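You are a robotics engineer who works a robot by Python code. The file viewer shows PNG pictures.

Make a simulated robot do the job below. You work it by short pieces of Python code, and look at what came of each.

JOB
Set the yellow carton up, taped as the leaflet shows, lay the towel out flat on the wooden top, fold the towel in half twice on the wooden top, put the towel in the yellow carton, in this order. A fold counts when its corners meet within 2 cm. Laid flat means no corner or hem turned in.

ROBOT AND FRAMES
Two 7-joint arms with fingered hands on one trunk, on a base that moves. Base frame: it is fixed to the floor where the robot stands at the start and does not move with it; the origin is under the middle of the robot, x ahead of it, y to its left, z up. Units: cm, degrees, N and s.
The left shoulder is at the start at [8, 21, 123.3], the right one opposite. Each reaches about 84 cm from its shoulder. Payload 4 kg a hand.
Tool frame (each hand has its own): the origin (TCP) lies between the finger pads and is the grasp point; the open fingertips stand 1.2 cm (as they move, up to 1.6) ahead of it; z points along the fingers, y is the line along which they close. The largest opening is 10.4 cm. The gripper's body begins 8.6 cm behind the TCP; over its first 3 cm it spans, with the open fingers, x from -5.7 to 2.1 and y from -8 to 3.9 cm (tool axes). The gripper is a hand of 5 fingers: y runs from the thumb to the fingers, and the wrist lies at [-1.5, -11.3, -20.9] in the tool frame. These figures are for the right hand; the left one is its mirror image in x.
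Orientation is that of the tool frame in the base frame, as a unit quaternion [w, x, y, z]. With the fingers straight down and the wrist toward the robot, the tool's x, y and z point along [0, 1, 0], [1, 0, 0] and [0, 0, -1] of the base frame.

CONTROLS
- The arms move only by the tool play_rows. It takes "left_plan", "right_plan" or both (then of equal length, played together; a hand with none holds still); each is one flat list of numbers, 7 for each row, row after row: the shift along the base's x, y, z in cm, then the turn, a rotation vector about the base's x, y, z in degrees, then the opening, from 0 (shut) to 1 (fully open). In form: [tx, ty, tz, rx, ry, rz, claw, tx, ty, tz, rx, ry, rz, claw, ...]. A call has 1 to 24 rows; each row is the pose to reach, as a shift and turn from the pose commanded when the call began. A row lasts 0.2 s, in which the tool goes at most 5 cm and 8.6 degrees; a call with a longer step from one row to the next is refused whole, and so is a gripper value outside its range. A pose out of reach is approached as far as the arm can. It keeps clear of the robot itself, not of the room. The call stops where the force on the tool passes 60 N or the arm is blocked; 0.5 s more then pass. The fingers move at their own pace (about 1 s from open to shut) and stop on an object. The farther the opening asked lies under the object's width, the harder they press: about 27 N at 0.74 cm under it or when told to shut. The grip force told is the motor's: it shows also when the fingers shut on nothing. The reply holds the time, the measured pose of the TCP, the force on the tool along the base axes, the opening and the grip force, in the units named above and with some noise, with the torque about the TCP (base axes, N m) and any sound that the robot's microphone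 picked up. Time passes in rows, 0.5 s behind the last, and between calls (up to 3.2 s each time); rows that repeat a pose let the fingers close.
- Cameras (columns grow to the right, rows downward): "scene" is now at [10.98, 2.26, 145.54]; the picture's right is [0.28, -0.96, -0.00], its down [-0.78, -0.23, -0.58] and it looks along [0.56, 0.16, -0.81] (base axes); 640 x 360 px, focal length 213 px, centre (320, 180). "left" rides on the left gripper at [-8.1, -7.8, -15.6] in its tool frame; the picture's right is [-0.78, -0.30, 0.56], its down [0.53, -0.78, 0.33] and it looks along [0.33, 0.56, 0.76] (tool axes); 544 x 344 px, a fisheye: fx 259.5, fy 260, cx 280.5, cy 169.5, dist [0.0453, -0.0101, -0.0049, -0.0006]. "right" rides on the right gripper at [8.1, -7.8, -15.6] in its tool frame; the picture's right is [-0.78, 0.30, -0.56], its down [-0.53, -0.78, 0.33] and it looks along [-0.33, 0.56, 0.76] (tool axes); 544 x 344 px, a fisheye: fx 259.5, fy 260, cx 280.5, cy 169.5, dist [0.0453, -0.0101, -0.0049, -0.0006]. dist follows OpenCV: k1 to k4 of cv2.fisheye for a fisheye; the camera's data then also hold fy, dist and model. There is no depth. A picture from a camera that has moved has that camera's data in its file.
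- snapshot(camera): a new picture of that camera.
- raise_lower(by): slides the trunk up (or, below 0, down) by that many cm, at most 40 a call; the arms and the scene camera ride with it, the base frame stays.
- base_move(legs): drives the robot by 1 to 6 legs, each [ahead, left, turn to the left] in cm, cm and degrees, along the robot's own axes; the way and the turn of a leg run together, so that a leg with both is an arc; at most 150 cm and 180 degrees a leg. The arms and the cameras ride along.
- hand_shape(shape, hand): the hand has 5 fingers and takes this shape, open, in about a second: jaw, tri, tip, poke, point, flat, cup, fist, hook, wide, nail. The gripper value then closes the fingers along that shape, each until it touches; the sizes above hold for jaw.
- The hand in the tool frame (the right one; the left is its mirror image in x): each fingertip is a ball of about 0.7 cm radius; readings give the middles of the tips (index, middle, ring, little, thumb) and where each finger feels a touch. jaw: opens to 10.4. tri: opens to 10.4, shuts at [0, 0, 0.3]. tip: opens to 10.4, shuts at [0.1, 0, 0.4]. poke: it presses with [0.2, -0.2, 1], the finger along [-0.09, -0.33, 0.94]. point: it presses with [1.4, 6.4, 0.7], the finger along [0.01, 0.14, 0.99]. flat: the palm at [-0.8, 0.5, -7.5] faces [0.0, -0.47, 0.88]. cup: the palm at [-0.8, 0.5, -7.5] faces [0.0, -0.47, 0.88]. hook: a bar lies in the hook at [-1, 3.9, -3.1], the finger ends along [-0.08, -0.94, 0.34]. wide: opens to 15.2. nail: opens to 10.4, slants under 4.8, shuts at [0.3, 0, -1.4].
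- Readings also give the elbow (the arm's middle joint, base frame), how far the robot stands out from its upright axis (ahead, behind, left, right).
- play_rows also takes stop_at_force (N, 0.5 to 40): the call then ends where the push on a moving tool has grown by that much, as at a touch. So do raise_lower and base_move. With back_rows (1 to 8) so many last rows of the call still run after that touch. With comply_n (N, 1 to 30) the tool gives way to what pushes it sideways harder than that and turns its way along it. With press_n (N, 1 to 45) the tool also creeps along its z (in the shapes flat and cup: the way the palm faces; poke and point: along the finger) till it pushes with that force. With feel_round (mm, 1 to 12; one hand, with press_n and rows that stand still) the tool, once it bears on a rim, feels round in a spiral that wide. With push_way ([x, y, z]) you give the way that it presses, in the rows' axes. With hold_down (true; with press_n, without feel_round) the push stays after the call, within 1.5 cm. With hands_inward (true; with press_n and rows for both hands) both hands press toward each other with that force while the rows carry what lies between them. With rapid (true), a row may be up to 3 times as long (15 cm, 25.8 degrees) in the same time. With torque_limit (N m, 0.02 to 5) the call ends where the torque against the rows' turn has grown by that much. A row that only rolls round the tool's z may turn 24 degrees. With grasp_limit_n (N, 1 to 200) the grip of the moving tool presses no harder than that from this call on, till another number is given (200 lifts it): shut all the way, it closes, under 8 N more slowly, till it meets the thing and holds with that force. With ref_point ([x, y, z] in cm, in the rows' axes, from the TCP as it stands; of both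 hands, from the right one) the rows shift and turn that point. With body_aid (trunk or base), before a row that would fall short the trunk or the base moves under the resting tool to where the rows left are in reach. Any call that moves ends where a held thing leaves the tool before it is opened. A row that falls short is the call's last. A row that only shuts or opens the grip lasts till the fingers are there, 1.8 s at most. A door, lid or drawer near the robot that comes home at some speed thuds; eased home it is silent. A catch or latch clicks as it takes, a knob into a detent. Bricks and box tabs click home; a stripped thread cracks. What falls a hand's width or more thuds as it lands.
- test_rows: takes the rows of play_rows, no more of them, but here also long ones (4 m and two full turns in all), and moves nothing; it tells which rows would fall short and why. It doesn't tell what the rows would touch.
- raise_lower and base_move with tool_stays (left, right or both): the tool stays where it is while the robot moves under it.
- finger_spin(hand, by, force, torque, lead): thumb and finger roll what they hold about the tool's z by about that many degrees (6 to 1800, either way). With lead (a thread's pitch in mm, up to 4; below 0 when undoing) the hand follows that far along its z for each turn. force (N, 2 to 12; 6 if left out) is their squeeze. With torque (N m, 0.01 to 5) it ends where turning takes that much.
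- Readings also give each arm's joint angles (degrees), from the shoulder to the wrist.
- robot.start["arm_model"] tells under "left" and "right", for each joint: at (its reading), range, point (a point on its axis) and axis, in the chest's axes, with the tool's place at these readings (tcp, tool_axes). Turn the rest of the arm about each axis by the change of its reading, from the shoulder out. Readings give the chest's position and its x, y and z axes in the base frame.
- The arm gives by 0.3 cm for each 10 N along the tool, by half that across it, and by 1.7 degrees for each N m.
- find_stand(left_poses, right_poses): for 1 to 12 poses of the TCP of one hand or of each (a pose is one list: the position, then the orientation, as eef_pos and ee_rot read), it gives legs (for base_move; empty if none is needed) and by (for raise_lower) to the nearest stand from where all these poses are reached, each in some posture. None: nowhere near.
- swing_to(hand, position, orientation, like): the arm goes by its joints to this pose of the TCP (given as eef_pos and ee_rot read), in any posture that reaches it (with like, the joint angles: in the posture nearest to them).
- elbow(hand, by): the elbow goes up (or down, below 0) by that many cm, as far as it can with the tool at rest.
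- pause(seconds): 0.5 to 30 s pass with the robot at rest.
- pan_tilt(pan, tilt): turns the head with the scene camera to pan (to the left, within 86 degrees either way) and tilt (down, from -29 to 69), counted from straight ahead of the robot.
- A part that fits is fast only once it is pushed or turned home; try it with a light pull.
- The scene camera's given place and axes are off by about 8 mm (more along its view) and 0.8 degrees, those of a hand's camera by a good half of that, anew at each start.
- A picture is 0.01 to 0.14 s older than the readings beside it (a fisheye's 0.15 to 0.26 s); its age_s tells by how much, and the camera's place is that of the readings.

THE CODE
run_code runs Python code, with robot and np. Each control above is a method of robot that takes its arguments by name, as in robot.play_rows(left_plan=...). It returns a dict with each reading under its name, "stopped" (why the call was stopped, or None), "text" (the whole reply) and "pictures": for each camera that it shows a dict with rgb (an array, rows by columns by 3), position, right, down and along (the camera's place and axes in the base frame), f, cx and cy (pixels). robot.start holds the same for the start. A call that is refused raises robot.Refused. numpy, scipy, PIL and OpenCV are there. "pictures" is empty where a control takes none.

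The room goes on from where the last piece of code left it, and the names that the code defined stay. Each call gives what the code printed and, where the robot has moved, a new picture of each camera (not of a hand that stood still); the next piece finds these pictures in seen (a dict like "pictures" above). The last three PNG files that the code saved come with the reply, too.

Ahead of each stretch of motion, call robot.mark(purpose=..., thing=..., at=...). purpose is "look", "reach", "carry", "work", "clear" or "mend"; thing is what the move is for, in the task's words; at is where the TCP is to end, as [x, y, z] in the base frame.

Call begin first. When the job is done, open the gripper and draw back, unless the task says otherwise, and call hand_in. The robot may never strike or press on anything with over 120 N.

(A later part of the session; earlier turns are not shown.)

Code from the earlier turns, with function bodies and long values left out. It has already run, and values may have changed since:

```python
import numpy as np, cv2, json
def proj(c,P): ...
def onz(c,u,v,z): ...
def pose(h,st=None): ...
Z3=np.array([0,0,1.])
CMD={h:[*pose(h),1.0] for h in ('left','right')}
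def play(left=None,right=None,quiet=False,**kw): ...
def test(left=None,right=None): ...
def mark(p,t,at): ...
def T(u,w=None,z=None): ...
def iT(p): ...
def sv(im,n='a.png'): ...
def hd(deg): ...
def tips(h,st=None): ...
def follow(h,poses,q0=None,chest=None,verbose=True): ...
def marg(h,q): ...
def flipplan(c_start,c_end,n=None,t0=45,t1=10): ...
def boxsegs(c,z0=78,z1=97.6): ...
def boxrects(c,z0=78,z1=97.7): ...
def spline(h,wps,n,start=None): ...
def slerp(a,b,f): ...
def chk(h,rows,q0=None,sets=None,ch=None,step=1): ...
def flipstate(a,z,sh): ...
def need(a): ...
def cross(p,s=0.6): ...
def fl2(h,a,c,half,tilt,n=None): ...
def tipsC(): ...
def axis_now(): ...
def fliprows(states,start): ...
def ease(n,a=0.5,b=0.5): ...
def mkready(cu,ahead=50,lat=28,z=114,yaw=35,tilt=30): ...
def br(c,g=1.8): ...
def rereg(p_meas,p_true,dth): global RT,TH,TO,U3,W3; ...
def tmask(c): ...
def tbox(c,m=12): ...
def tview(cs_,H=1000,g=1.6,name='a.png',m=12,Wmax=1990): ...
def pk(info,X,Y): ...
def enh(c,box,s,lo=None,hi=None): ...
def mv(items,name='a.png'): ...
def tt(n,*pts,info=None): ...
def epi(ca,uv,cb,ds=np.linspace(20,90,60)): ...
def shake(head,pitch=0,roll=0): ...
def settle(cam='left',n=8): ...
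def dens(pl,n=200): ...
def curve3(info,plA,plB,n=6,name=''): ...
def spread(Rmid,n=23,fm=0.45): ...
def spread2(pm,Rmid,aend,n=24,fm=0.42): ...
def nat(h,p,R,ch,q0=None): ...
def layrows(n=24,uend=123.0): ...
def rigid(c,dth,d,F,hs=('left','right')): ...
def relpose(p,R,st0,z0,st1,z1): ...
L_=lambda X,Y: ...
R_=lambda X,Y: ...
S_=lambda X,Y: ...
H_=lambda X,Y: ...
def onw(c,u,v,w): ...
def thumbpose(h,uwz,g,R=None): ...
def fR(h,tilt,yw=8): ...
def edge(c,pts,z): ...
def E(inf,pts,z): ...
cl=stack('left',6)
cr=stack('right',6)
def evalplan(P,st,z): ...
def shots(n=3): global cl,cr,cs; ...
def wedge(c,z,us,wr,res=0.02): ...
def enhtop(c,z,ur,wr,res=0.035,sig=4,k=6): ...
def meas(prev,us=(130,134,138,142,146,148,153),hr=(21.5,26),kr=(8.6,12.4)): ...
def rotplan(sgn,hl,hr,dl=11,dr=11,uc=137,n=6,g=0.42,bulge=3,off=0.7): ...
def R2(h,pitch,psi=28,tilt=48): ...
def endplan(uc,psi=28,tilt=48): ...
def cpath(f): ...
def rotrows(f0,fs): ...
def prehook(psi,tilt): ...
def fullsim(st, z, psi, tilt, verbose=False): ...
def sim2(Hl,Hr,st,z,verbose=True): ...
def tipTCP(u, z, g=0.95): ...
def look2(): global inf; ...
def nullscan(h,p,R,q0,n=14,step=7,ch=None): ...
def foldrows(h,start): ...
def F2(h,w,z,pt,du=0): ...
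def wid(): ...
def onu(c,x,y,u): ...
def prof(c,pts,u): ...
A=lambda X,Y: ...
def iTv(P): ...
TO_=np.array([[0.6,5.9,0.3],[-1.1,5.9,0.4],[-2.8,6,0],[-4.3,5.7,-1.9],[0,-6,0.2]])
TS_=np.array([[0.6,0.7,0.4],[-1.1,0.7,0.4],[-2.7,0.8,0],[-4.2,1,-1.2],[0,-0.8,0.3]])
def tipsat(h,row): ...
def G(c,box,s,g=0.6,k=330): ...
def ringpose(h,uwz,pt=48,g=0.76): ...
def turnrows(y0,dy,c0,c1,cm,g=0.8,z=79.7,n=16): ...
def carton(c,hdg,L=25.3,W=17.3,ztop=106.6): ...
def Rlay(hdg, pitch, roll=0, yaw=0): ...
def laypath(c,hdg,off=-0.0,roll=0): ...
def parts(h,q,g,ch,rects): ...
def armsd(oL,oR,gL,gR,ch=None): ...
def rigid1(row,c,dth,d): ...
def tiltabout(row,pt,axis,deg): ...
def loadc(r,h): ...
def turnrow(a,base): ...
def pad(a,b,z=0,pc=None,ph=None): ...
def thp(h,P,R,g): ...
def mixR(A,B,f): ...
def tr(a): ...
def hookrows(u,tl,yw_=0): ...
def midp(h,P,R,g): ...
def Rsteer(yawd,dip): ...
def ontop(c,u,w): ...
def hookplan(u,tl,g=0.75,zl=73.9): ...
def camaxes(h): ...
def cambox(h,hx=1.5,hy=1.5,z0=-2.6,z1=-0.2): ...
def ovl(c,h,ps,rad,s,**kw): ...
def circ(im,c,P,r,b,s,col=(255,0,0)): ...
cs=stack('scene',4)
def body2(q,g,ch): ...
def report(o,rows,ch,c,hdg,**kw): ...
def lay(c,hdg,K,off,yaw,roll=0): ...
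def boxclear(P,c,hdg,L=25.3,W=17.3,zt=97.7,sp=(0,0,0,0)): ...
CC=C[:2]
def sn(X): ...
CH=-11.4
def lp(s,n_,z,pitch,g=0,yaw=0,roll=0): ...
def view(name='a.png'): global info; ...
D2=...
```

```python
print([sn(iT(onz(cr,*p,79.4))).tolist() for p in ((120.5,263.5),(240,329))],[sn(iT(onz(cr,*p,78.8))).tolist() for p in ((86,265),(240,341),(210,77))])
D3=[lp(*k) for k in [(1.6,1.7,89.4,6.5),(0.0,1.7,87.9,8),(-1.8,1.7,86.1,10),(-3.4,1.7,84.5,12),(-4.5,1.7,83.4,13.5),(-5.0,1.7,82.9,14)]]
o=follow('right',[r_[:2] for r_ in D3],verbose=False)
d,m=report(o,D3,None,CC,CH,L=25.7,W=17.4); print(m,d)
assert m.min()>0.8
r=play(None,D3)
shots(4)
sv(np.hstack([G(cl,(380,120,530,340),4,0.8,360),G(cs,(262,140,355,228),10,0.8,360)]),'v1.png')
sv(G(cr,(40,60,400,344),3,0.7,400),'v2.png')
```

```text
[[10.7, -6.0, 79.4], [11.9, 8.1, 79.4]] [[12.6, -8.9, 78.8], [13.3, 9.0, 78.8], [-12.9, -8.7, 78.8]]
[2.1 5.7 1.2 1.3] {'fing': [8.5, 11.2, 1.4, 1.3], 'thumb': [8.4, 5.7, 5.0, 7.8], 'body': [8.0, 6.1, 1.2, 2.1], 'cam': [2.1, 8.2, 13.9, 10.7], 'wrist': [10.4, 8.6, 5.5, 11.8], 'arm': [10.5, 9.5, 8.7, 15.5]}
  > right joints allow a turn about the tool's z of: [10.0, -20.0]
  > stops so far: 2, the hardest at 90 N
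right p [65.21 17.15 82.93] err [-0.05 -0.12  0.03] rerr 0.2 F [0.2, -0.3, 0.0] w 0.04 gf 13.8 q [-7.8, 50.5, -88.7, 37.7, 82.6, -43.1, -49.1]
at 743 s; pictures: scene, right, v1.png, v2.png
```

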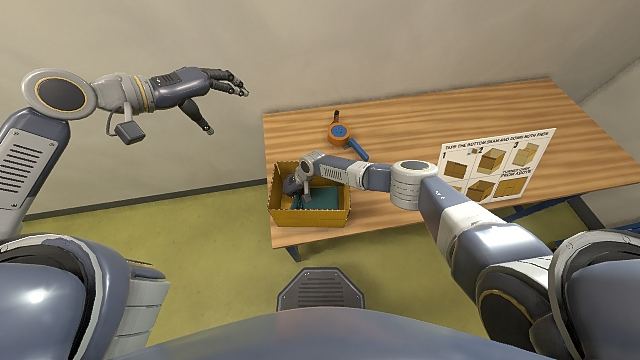

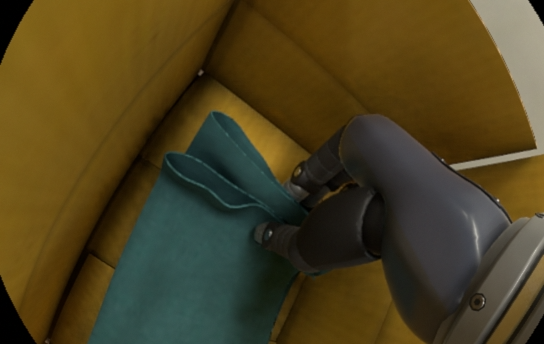

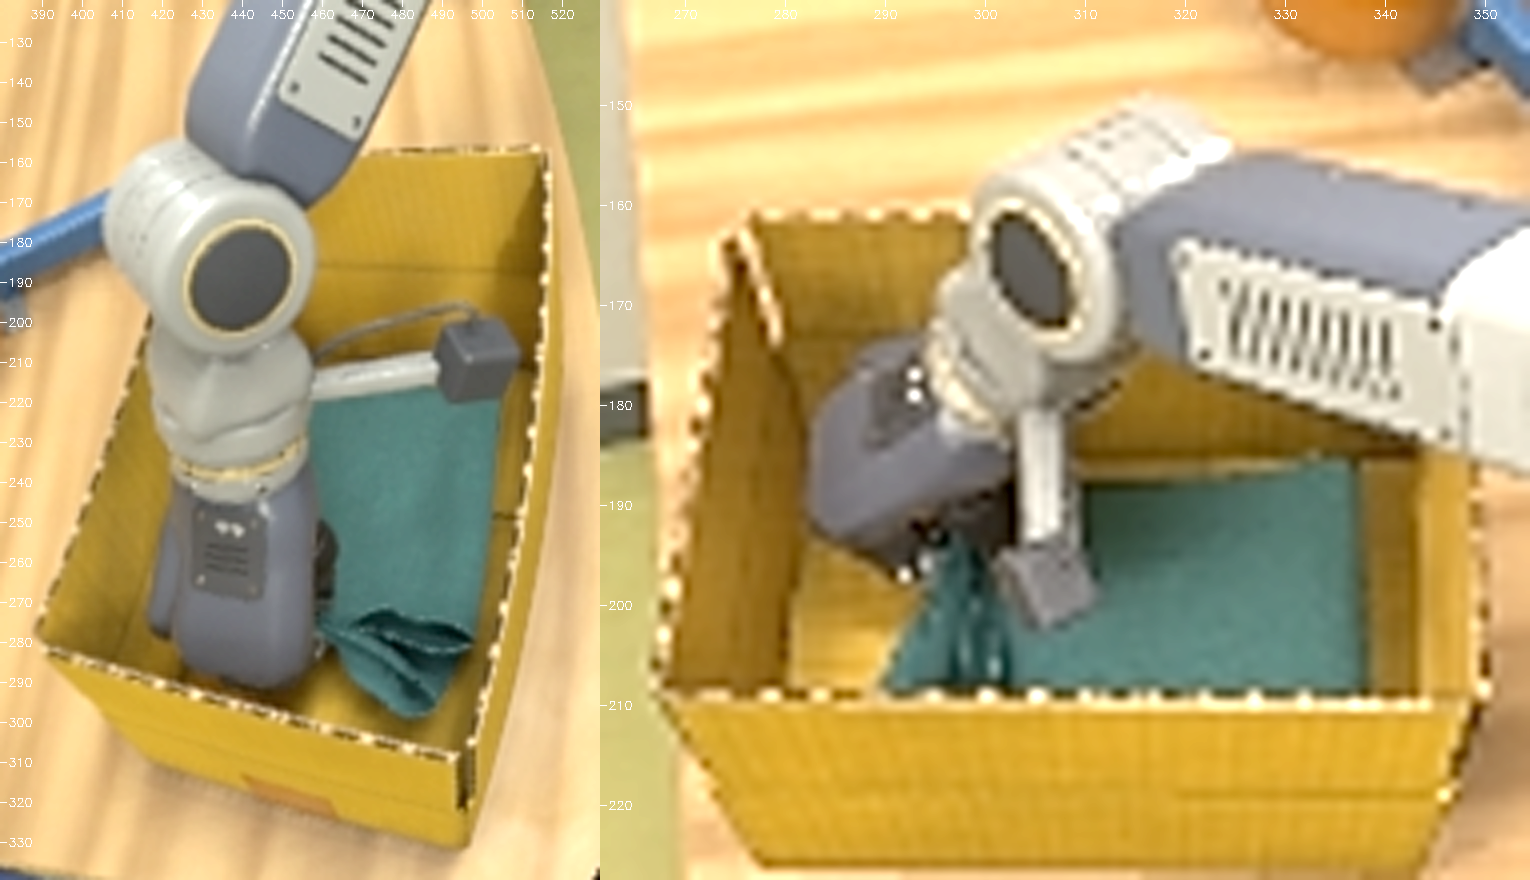

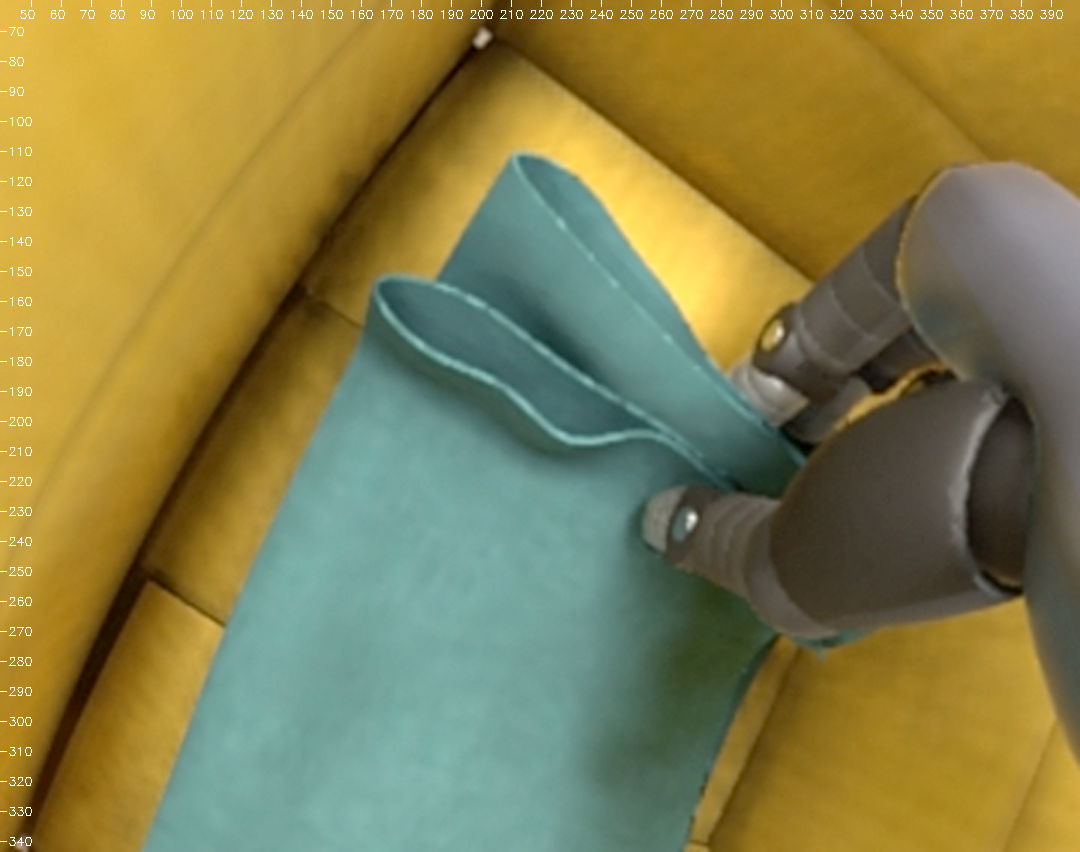

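```python
D4=[lp(*k) for k in [(-5.4,1.7,82.8,12,0),(-5.8,1.7,82.8,9,0),(-6.0,1.7,82.9,7,0.08),(-6.1,1.7,83.0,5,0.17),(-6.1,1.7,83.2,4,0.26),(-6.1,1.7,83.6,3,0.34),(-6.0,1.7,84.2,2,0.40),(-5.9,1.7,85.0,2,0.42),(-5.9,1.7,85.4,2,0.42)]]
o=follow('right',[r_[:2] for r_ in D4],verbose=False)
d,m=report(o,D4,None,CC,CH,L=25.7,W=17.4); print(m,d,[round(marg('right',x[0])) for x in o])
assert m.min()>0.7
mark('clear','towel, let go in the yellow carton',D4[-1][0])
r=play(None,D4)
shots(4)
sv(np.hstack([G(cl,(380,120,530,340),4,0.8,360),G(cs,(262,140,355,228),10,0.8,360)]),'v1.png')
sv(G(cr,(40,60,400,344),3,0.7,400),'v2.png')
```

```text
[1.5 6.9 1.2 1.1] {'fing': [8.5, 18.1, 1.4, 1.1], 'thumb': [8.4, 12.1, 5.0, 7.0], 'body': [8.0, 8.1, 1.2, 2.0], 'cam': [1.5, 9.5, 13.7, 10.8], 'wrist': [10.2, 6.9, 4.4, 12.0], 'arm': [9.3, 7.3, 7.9, 15.7]} [34, 35, 36, 36, 37, 38, 40, 43, 44]
  > right joints allow a turn about the tool's z of: [10.0, -30.0]
  > stops so far: 2, the hardest at 90 N
right p [64.25 17.58 85.38] err [-0.18 -0.04 -0.02] rerr 0.4 F [-0.4, -1.1, 0.5] w 4.19 gf 0.1 q [1.9, 47.5, -85.7, 46.3, 86.9, -40.8, -58.4]
at 745 s; pictures: scene, right, v1.png, v2.png
```

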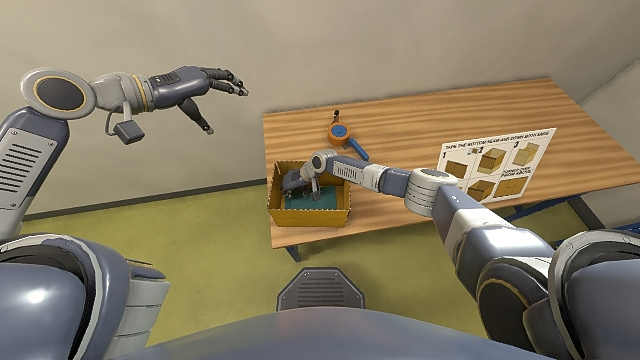

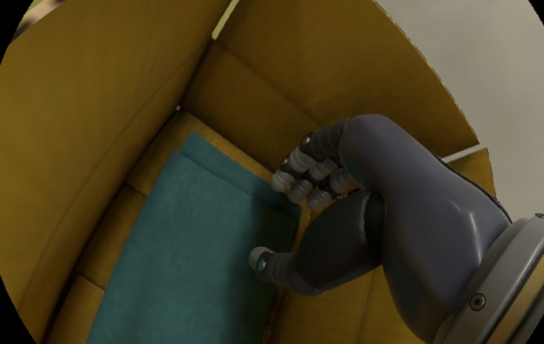

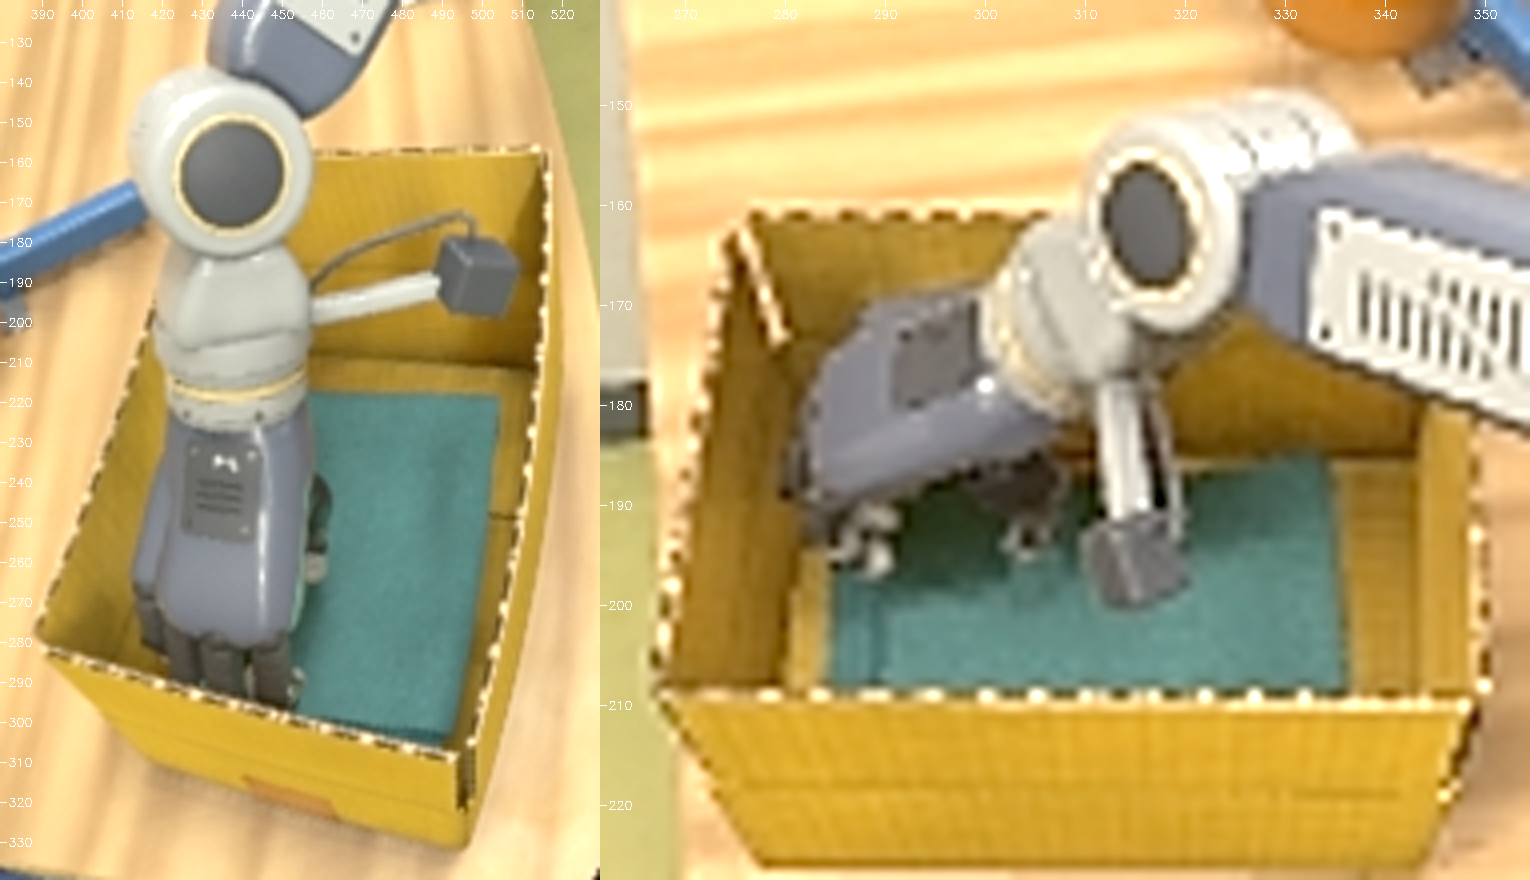

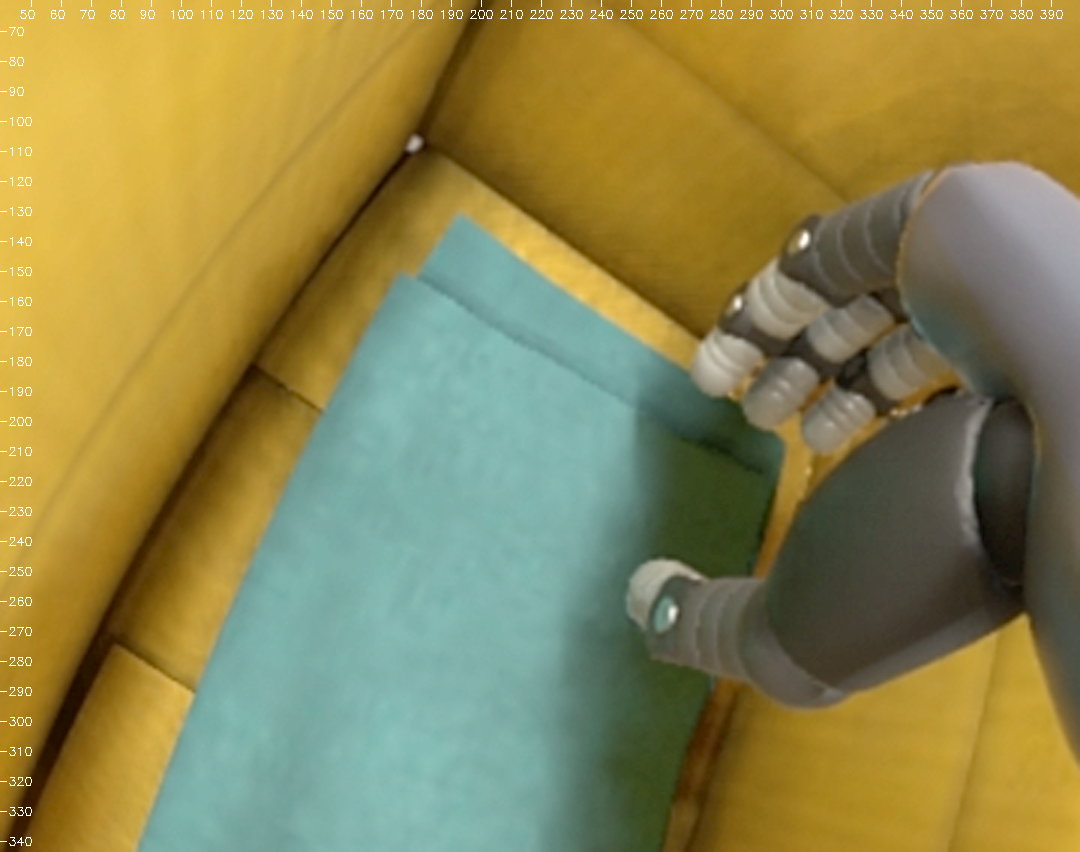

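```python
shots(10)
def topc(c,z,sr,nr,res=0.03):
    ss=np.arange(sr[0],sr[1],res); ns=np.arange(nr[1],nr[0],-res); S,N=np.meshgrid(ss,ns)
    P=T(CC[0],CC[1],z)+S[...,None]*RT.apply(hd(CH))+N[...,None]*RT.apply(hd(CH+90))
    uv=np.nan_to_num(proj(c,P),nan=-10).astype(np.float32); im=cv2.remap(c['rgb'],uv[...,0],uv[...,1],cv2.INTER_CUBIC)
    im=np.clip((im/255.)**0.6*420,0,255).astype(np.uint8)
    for s in range(int(np.ceil(sr[0])),int(sr[1])+1,2):
        cv2.putText(im,str(s),(int((s-sr[0])/res)-8,12),0,0.4,(255,0,0),1)
        for n_ in range(int(np.ceil(nr[0])),int(nr[1])+1,2): cv2.drawMarker(im,(int(round((s-sr[0])/res)),int(round((nr[1]-n_)/res))),(255,0,255),cv2.MARKER_CROSS,5,1)
    for n_ in range(int(np.ceil(nr[0])),int(nr[1])+1,2): cv2.putText(im,str(n_),(0,int((nr[1]-n_)/res)+4),0,0.4,(255,0,0),1)
    return im
sv(topc(cr,79.3,(-14,8),(-10,10),0.02),'v1.png')
sv(G(cr,(250,170,320,260),11,0.55,520),'v2.png')
print(sn(iT(cr['position'])))
for nm,p in (('low leaf crease corner',(193,130.5)),('up leaf crease corner',(172.5,150.5)),('low hem corner',(300,205)),('up hem corner',(295,217))):
    print(nm,[sn(iT(onz(cr,*p,z))).tolist() for z in (79.0,79.5,80.0)])
```

```text
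[  0.7  -6.  100.7]
low leaf crease corner [[-11.9, -6.5, 79.0], [-11.6, -6.5, 79.5], [-11.3, -6.5, 80.0]]
up leaf crease corner [[-9.0, -7.0, 79.0], [-8.8, -7.0, 79.5], [-8.6, -7.0, 80.0]]
low hem corner [[-11.6, 6.9, 79.0], [-11.3, 6.6, 79.5], [-11.0, 6.3, 80.0]]
up hem corner [[-10.0, 6.8, 79.0], [-9.8, 6.5, 79.5], [-9.5, 6.2, 80.0]]
at 745 s; pictures: v1.png, v2.png
```

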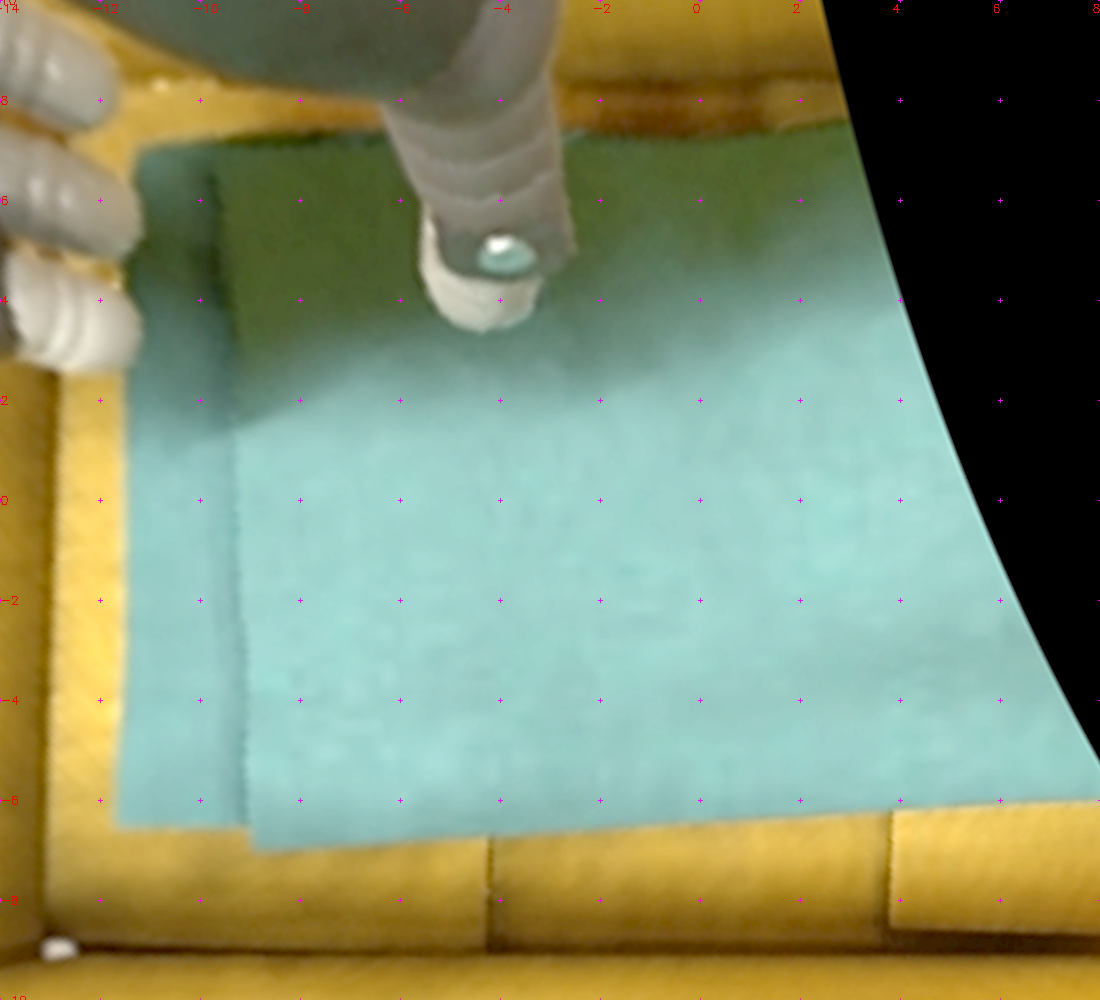

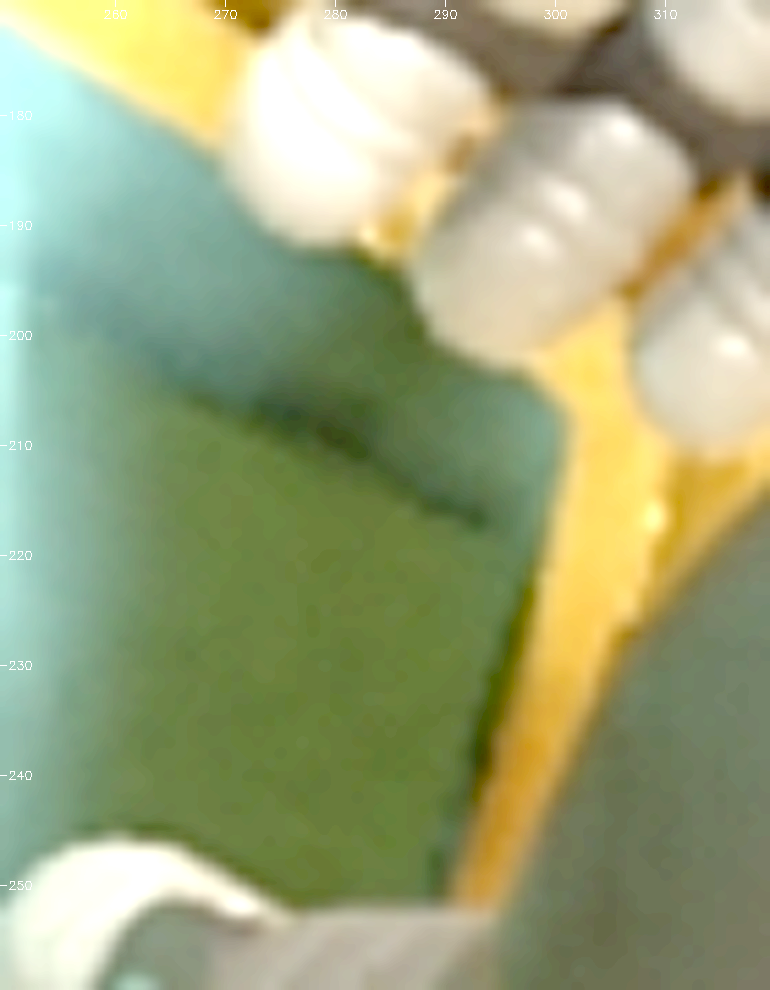

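```python
sv(np.hstack([G(cl,(450,200,520,315),8,0.8,380),G(cs,(305,175,350,215),20,0.8,380)[:800].repeat(1,0) if False else np.pad(G(cs,(305,175,350,215),20,0.8,380),((0,120),(0,0),(0,0)))]),'v1.png')
sv(np.vstack([topc(cl,79.3,(-14,14),(-10,10),0.04),topc(cs,79.3,(-14,14),(-10,10),0.04)]),'v2.png')
```

```text
at 745 s; pictures: v1.png, v2.png
```

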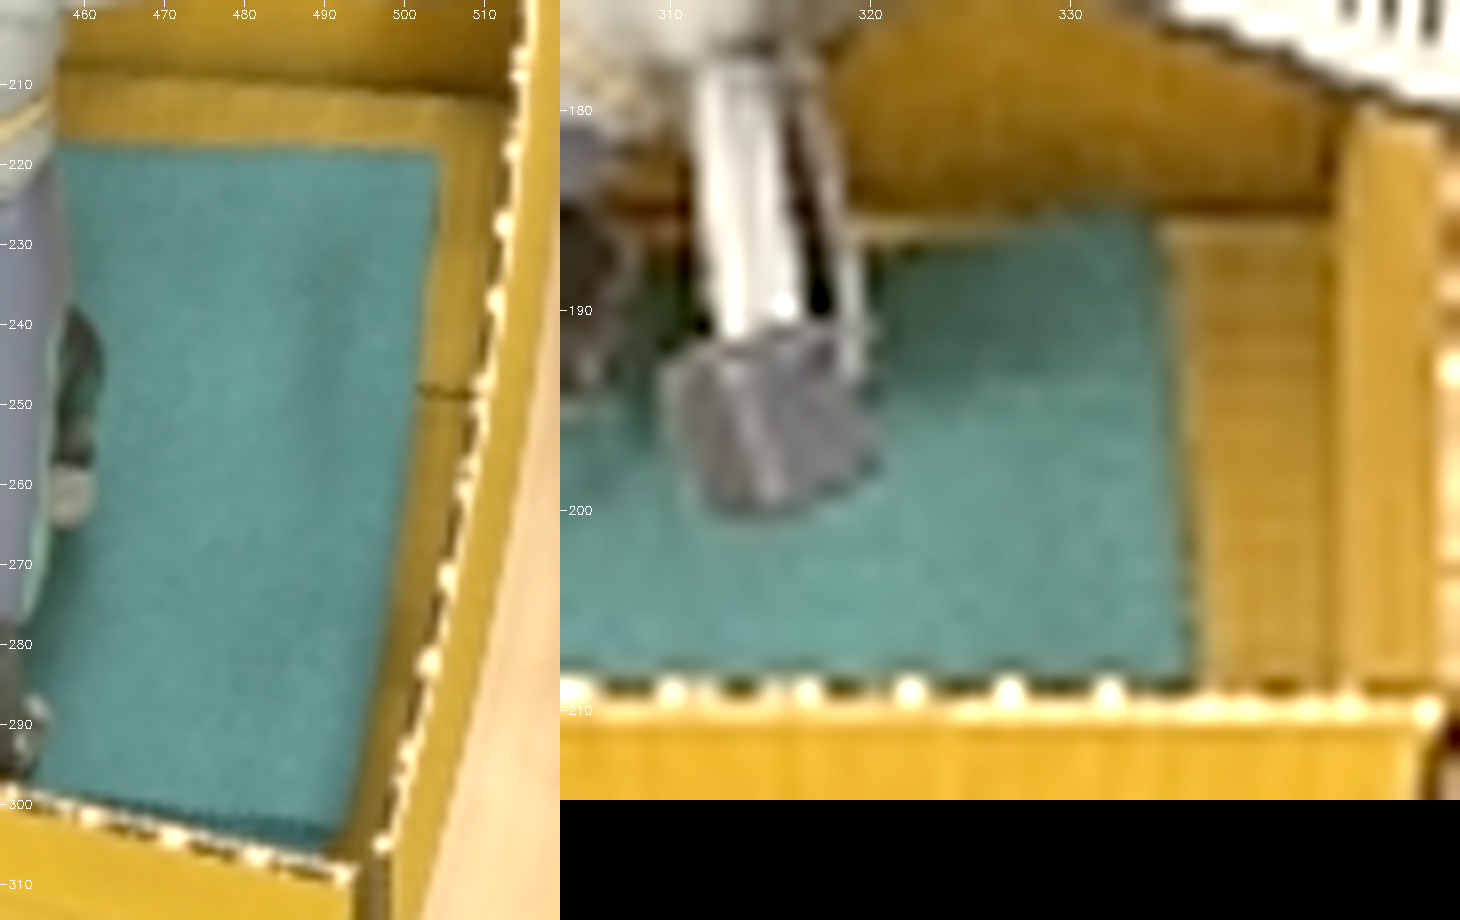

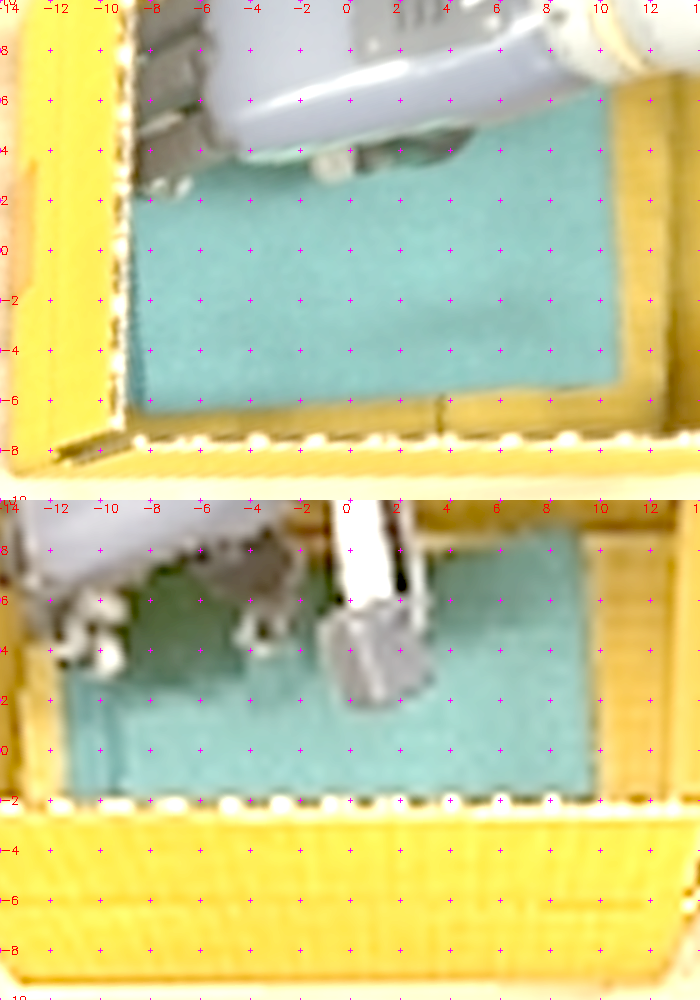

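```python
def cpt(s,n_,z): return T(np.array([*CC,0])+hd(CH)*s+hd(CH+90)*n_+Z3*z)
def fp(s,n_,z,pitch,g,yaw=0,k=1):
    R=Rlay(CH,pitch,0,yaw); t=TS_[k]+(TO_[k]-TS_[k])*g; return (cpt(s,n_,z)-R.apply(t),R,g)
print([sn(x).tolist() for x in iTv(tips('right'))])
g=0.42
S1=[fp(*k) for k in [(-8.2,2.6,84.4,4,g,2),(-7.1,2.2,83.0,8,g,5),(-6.2,1.8,81.6,12,g,8),(-5.7,1.6,80.6,14,g,10),(-5.6,1.6,80.05,15,g,10)]]
S2=[fp(s,1.6,79.8,15,g,10) for s in (-6,-7,-7.8)]
al=S1+S2; o=follow('right',[r_[:2] for r_ in al],verbose=False)
d,m=report(o,al,None,CC,CH,L=25.7,W=17.4); print(m,d,[round(marg('right',x[0])) for x in o],[sn(x).tolist() for x in tipsat('right',S1[-1])])
assert m.min()>0.7
REF=dict(cr=cr,cs=cs,cl=cl)
mark('mend','towel, square the fold in the carton',S2[-1][0])
r=play(None,S1,stop_at_force=4)
r=play(None,[tuple(CMD['right'])]*6,press_n=2)
print([sn(x).tolist() for x in iTv(tips('right'))],loadc(r,'right'))
shots(6); REF2=dict(cr=cr,cs=cs,cl=cl)
sv(topc(cr,79.3,(-14,8),(-10,10),0.025),'v1.png')
```

```text
[[-8.9, 1.0, 84.9], [-9.0, 2.7, 84.9], [-8.9, 4.4, 85.3], [-9.2, 5.9, 86.4], [-3.0, 1.6, 85.2]]
[1.5 7.7 1.3 0.5] {'fing': [7.3, 17.4, 1.6, 0.5], 'thumb': [8.5, 11.3, 4.8, 8.0], 'body': [7.1, 8.3, 1.3, 1.5], 'cam': [1.5, 8.6, 12.8, 11.2], 'wrist': [10.7, 7.7, 3.2, 10.1], 'arm': [9.7, 8.0, 6.6, 13.7]} [42, 39, 34, 29, 27, 25, 23, 20] [[-5.3, -0.1, 80.2], [-5.6, 1.6, 80.0], [-6.1, 3.2, 80.3], [-6.7, 4.7, 81.7], [0.1, 1.5, 81.7]]
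Traceback (most recent call last):
  File "code392", line 10, in <module>
    assert m.min()>0.7
           ^^^^^^^^^^^
AssertionError
at 745 s; pictures: none, as the robot has not moved
```

```python
S1=[fp(*k) for k in [(-8.0,2.6,84.4,4,g,2),(-6.7,2.2,83.0,8,g,5),(-5.6,1.8,81.6,11,g,8),(-5.1,1.6,80.6,13,g,10),(-5.0,1.6,80.05,13,g,10)]]
S2=[fp(s,1.6,79.8,13,g,10) for s in (-6,-7.2)]
al=S1+S2; o=follow('right',[r_[:2] for r_ in al],verbose=False)
d,m=report(o,al,None,CC,CH,L=25.7,W=17.4); print(m,d)
assert m.min()>0.7
REF=dict(cr=cr,cs=cs,cl=cl)
mark('mend','towel, square the fold in the carton',S2[-1][0])
r=play(None,S1,stop_at_force=4)
r=play(None,[tuple(CMD['right'])]*6,press_n=2)
print([sn(x).tolist() for x in iTv(tips('right'))],loadc(r,'right'))
shots(6); REF2=dict(cr=cr,cs=cs,cl=cl)
sv(topc(cr,79.3,(-14,8),(-10,10),0.025),'v1.png')
```

```text
[1.4 6.7 1.3 1.2] {'fing': [7.3, 16.8, 1.6, 1.2], 'thumb': [8.5, 10.4, 4.8, 9.1], 'body': [7.1, 7.6, 1.3, 2.4], 'cam': [1.4, 7.4, 12.7, 12.5], 'wrist': [10.6, 6.7, 2.9, 11.2], 'arm': [9.4, 7.0, 6.4, 14.8]}
  > right joints allow a turn about the tool's z of: [20.0, -20.0]
  > stops so far: 2, the hardest at 90 N
right p [67.57 15.53 81.13] err [-0.06  0.01  0.01] rerr 0.3 F [0.0, -0.1, -1.0] w 4.2 gf 0.1 q [-6.6, 48.3, -84.7, 32.8, 88.5, -48.6, -69.2]
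  > left_mean force: [0.11, -0.16, 0.05]
  > right_mean force: [-0.07, -0.12, 0.63]
  > right joints allow a turn about the tool's z of: [20.0, -10.0]
  > stops so far: 2, the hardest at 90 N
right p [67.6  15.49 80.65] err [0. 0. 0.] rerr 0.0 F [0.1, 0.0, 1.7] w 4.3 gf 0.3 q [-7.3, 48.0, -84.0, 31.4, 88.9, -48.3, -70.4]
[[-4.7, -0.1, 79.7], [-5.1, 1.6, 79.6], [-5.4, 3.3, 79.9], [-6.1, 4.7, 80.9], [0.8, 1.5, 81.0]] [-11.5   0.9]
at 750 s; pictures: scene, right, v1.png
```

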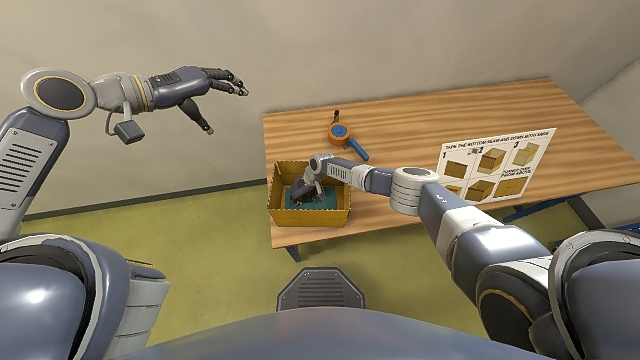

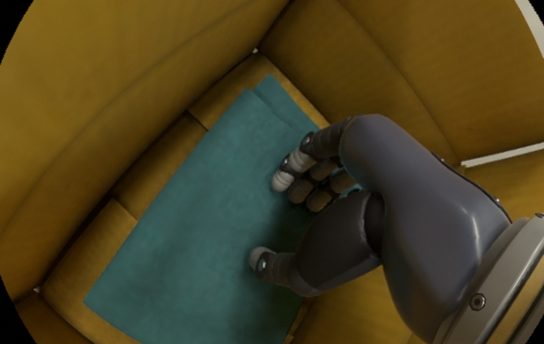

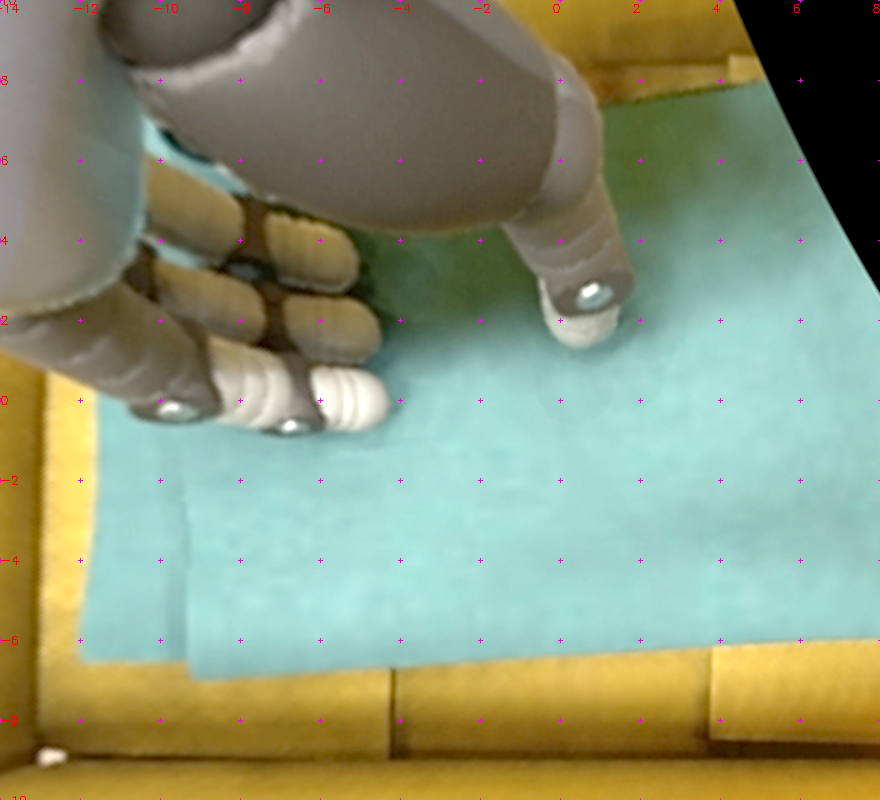

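```python
p,R,g_=CMD['right']; E_=RT.apply(hd(CH))
r=play(None,[(p-E_*d,R,g) for d in (0.2,0.5,0.8,1.0,1.0)],press_n=1.5)
print([sn(x).tolist() for x in iTv(tips('right'))],r['right_gripper_width'])
shots(6)
sv(np.hstack([topc(REF2['cr'],79.3,(-14,12),(-10,10),0.03),topc(cr,79.3,(-14,12),(-10,10),0.03)]),'v1.png')
```

```text
> right joints allow a turn about the tool's z of: [20.0, -10.0]
  > stops so far: 2, the hardest at 90 N
right p [66.77 15.88 80.89] err [0. 0. 0.] rerr 0.0 F [1.8, -1.1, 3.1] w 4.28 gf 0.1 q [-10.2, 48.5, -82.6, 28.8, 89.8, -48.2, -70.9]
[[-5.6, -0.1, 80.0], [-5.8, 1.6, 79.8], [-6.3, 3.3, 80.1], [-7.0, 4.8, 81.2], [-0.1, 1.6, 81.3]] 4.28
at 751 s; pictures: scene, right, v1.png
```

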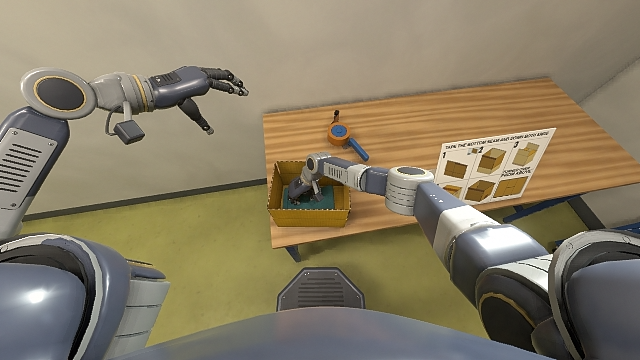

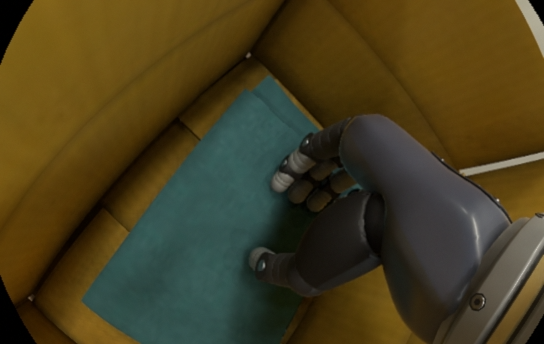

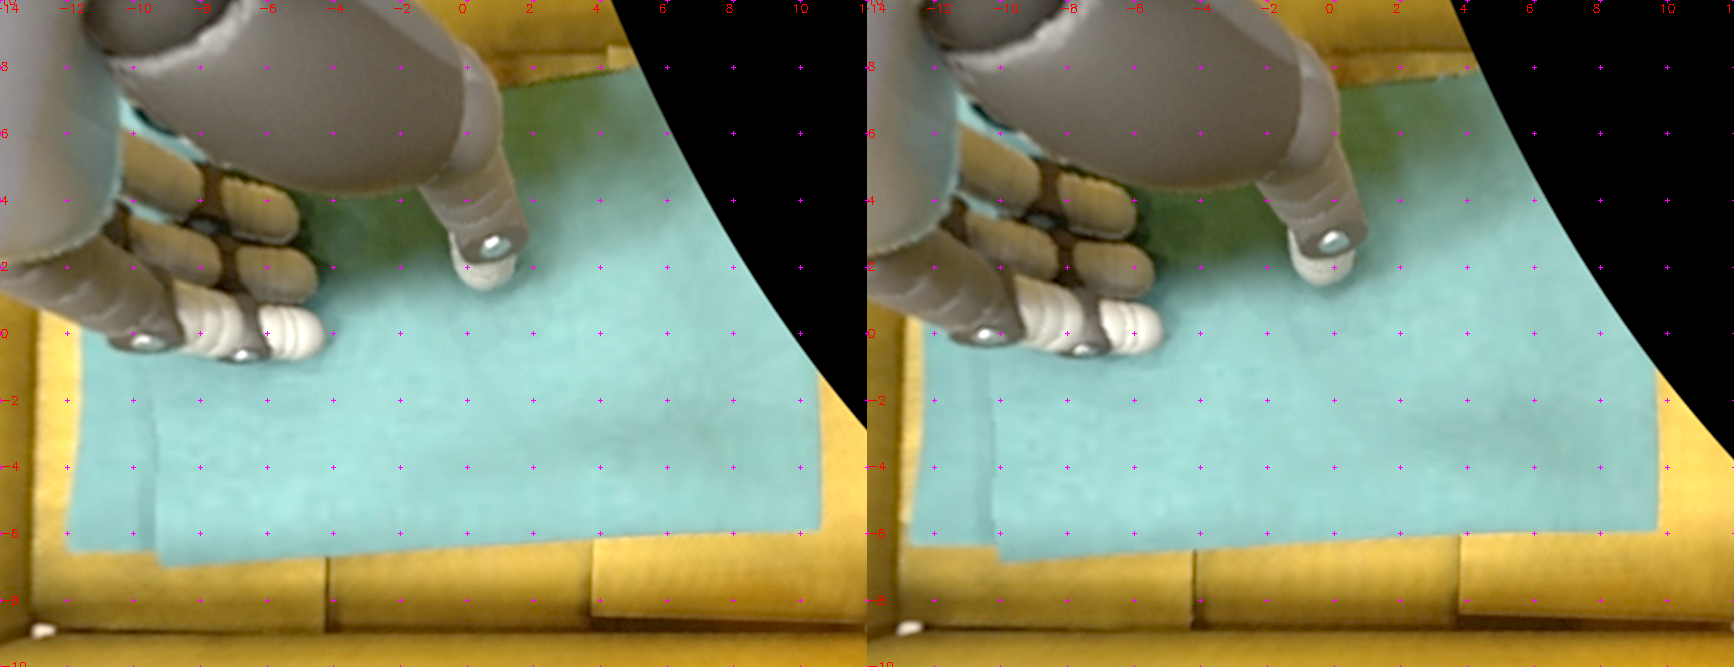

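```python
for nm,p in (('floor corner',(249,56)),('low crease corner',(270,74)),('up crease corner',(247,90))): print(nm,[sn(iT(onz(cr,*p,z))).tolist() for z in (78.9,79.5)])
def wall_s(c,pts,z): return [sn(iT(onz(c,*p,z))).tolist() for p in pts]
print('left wall foot',wall_s(cr,[(270,71),(290,94),(310,119)],78.9))
YW=4
S1=[fp(*k) for k in [(-6.0,1.7,80.6,13,0.44,10),(-6.9,2.1,81.4,10,0.6,8),(-8.1,2.5,81.5,6,0.8,6),(-9.0,2.8,81.1,3,0.95,YW),(-9.4,2.85,80.5,1.5,1.0,YW),(-9.45,2.85,80.05,1.5,1.0,YW)]]
S2=[fp(s,2.85,79.75,1.5,1.0,YW) for s in (-9.45,-10.3,-11.0)]
for al in (S1,S2):
    o=follow('right',[r_[:2] for r_ in al],verbose=False)
    d,m=report(o,al,None,CC,CH,L=25.8,W=17.4); print(m,d,[round(marg('right',x[0])) for x in o])
print([sn(x).tolist() for x in tipsat('right',S2[0])],sn(iT(S2[0][0])))
t=test(None,S1+S2)
sv(G(cr,(200,30,380,200),6,0.6,460),'v1.png')
```

```text
floor corner [[-13.1, -8.8, 78.9], [-12.6, -8.6, 79.5]]
low crease corner [[-13.2, -6.3, 78.9], [-12.7, -6.3, 79.5]]
up crease corner [[-10.3, -6.7, 78.9], [-9.9, -6.6, 79.5]]
left wall foot [[-13.5, -6.5, 78.9], [-13.2, -3.8, 78.9], [-12.8, -0.9, 78.9]]
[1.1 3.2 0.8 1.5] {'fing': [7.4, 17.9, 1.2, 1.5], 'thumb': [8.7, 9.4, 4.2, 10.4], 'body': [7.3, 5.2, 0.8, 3.7], 'cam': [1.1, 5.7, 12.5, 13.9], 'wrist': [10.8, 3.2, 1.7, 12.8], 'arm': [7.4, 3.6, 5.1, 16.4]} [29, 33, 34, 33, 30, 28]
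[ 1.   3.   0.8 -0. ] {'fing': [8.7, 18.5, 1.2, -0.0], 'thumb': [9.2, 9.4, 4.2, 10.6], 'body': [8.4, 5.3, 0.8, 3.8], 'cam': [1.0, 5.8, 12.5, 14.6], 'wrist': [10.7, 3.0, 1.7, 14.4], 'arm': [7.5, 3.5, 5.0, 17.8]} [27, 25, 24]
[[-9.3, 1.2, 79.9], [-9.5, 2.8, 79.8], [-9.7, 4.5, 80.1], [-9.5, 6.1, 82.0], [2.5, 2.6, 80.3]] [-3.5  2.2 80.3]
every row is in reach
right fingertips at the last pose, as now bent (base frame): [[62.5, 18.2, 79.6], [63.1, 19.7, 79.6], [63.5, 21.3, 80.0], [63.8, 22.8, 81.2], [68.2, 16.7, 79.9]]
at 751 s; pictures: scene, v1.png
```

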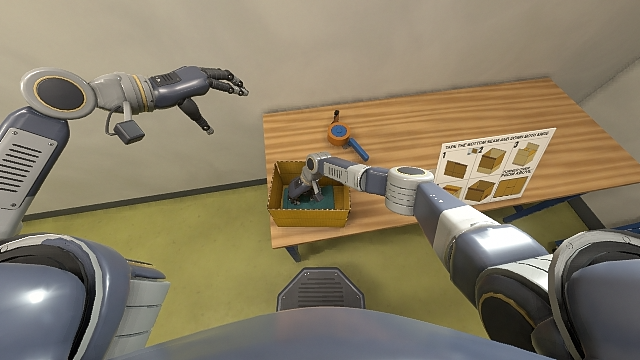

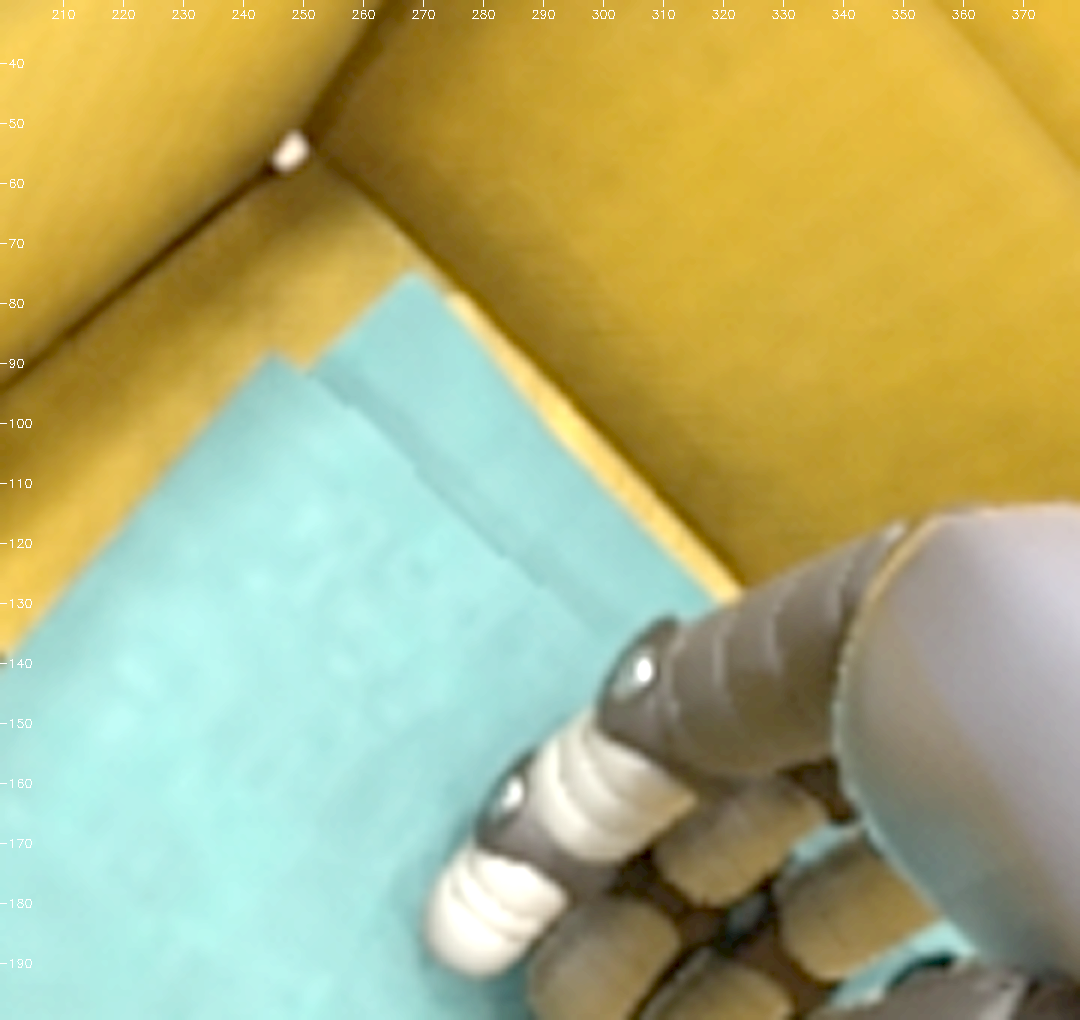

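```python
S1=[(p-RT.apply(hd(CH+90))*0.12,R,g_) for p,R,g_ in S1]
mark('mend','towel, square the fold in the carton',S2[-1][0])
r=play(None,S1,stop_at_force=4)
r=play(None,[tuple(CMD['right'][:2])+(1.0,)]*5,press_n=1.5)
print([sn(x).tolist() for x in iTv(tips('right'))],r['right_gripper_width'])
shots(6); REF3=dict(cr=cr,cs=cs,cl=cl)
sv(topc(cr,79.3,(-14,12),(-10,10),0.025),'v1.png')
```

```text
> right joints allow a turn about the tool's z of: [20.0, -20.0]
  > stops so far: 2, the hardest at 90 N
right p [66.82 17.   80.5 ] err [ 0.04 -0.   -0.11] rerr 0.4 F [0.6, -0.3, 1.5] w 10.11 gf 0.0 q [-3.2, 43.1, -75.7, 31.5, 94.3, -42.8, -80.8]
  > left_mean force: [0.17, -0.03, -0.01]
  > right_mean force: [0.48, 0.35, 1.98]
  > right joints allow a turn about the tool's z of: [20.0, -20.0]
  > stops so far: 2, the hardest at 90 N
right p [66.83 17.   80.48] err [0. 0. 0.] rerr 0.0 F [1.1, 0.3, 1.9] w 10.11 gf 0.1 q [-3.2, 43.0, -75.7, 31.6, 94.2, -42.8, -80.8]
[[-9.2, 1.1, 80.1], [-9.4, 2.7, 79.9], [-9.6, 4.4, 80.3], [-9.4, 5.9, 82.2], [2.5, 2.5, 80.4]] 10.11
at 755 s; pictures: scene, right, v1.png
```

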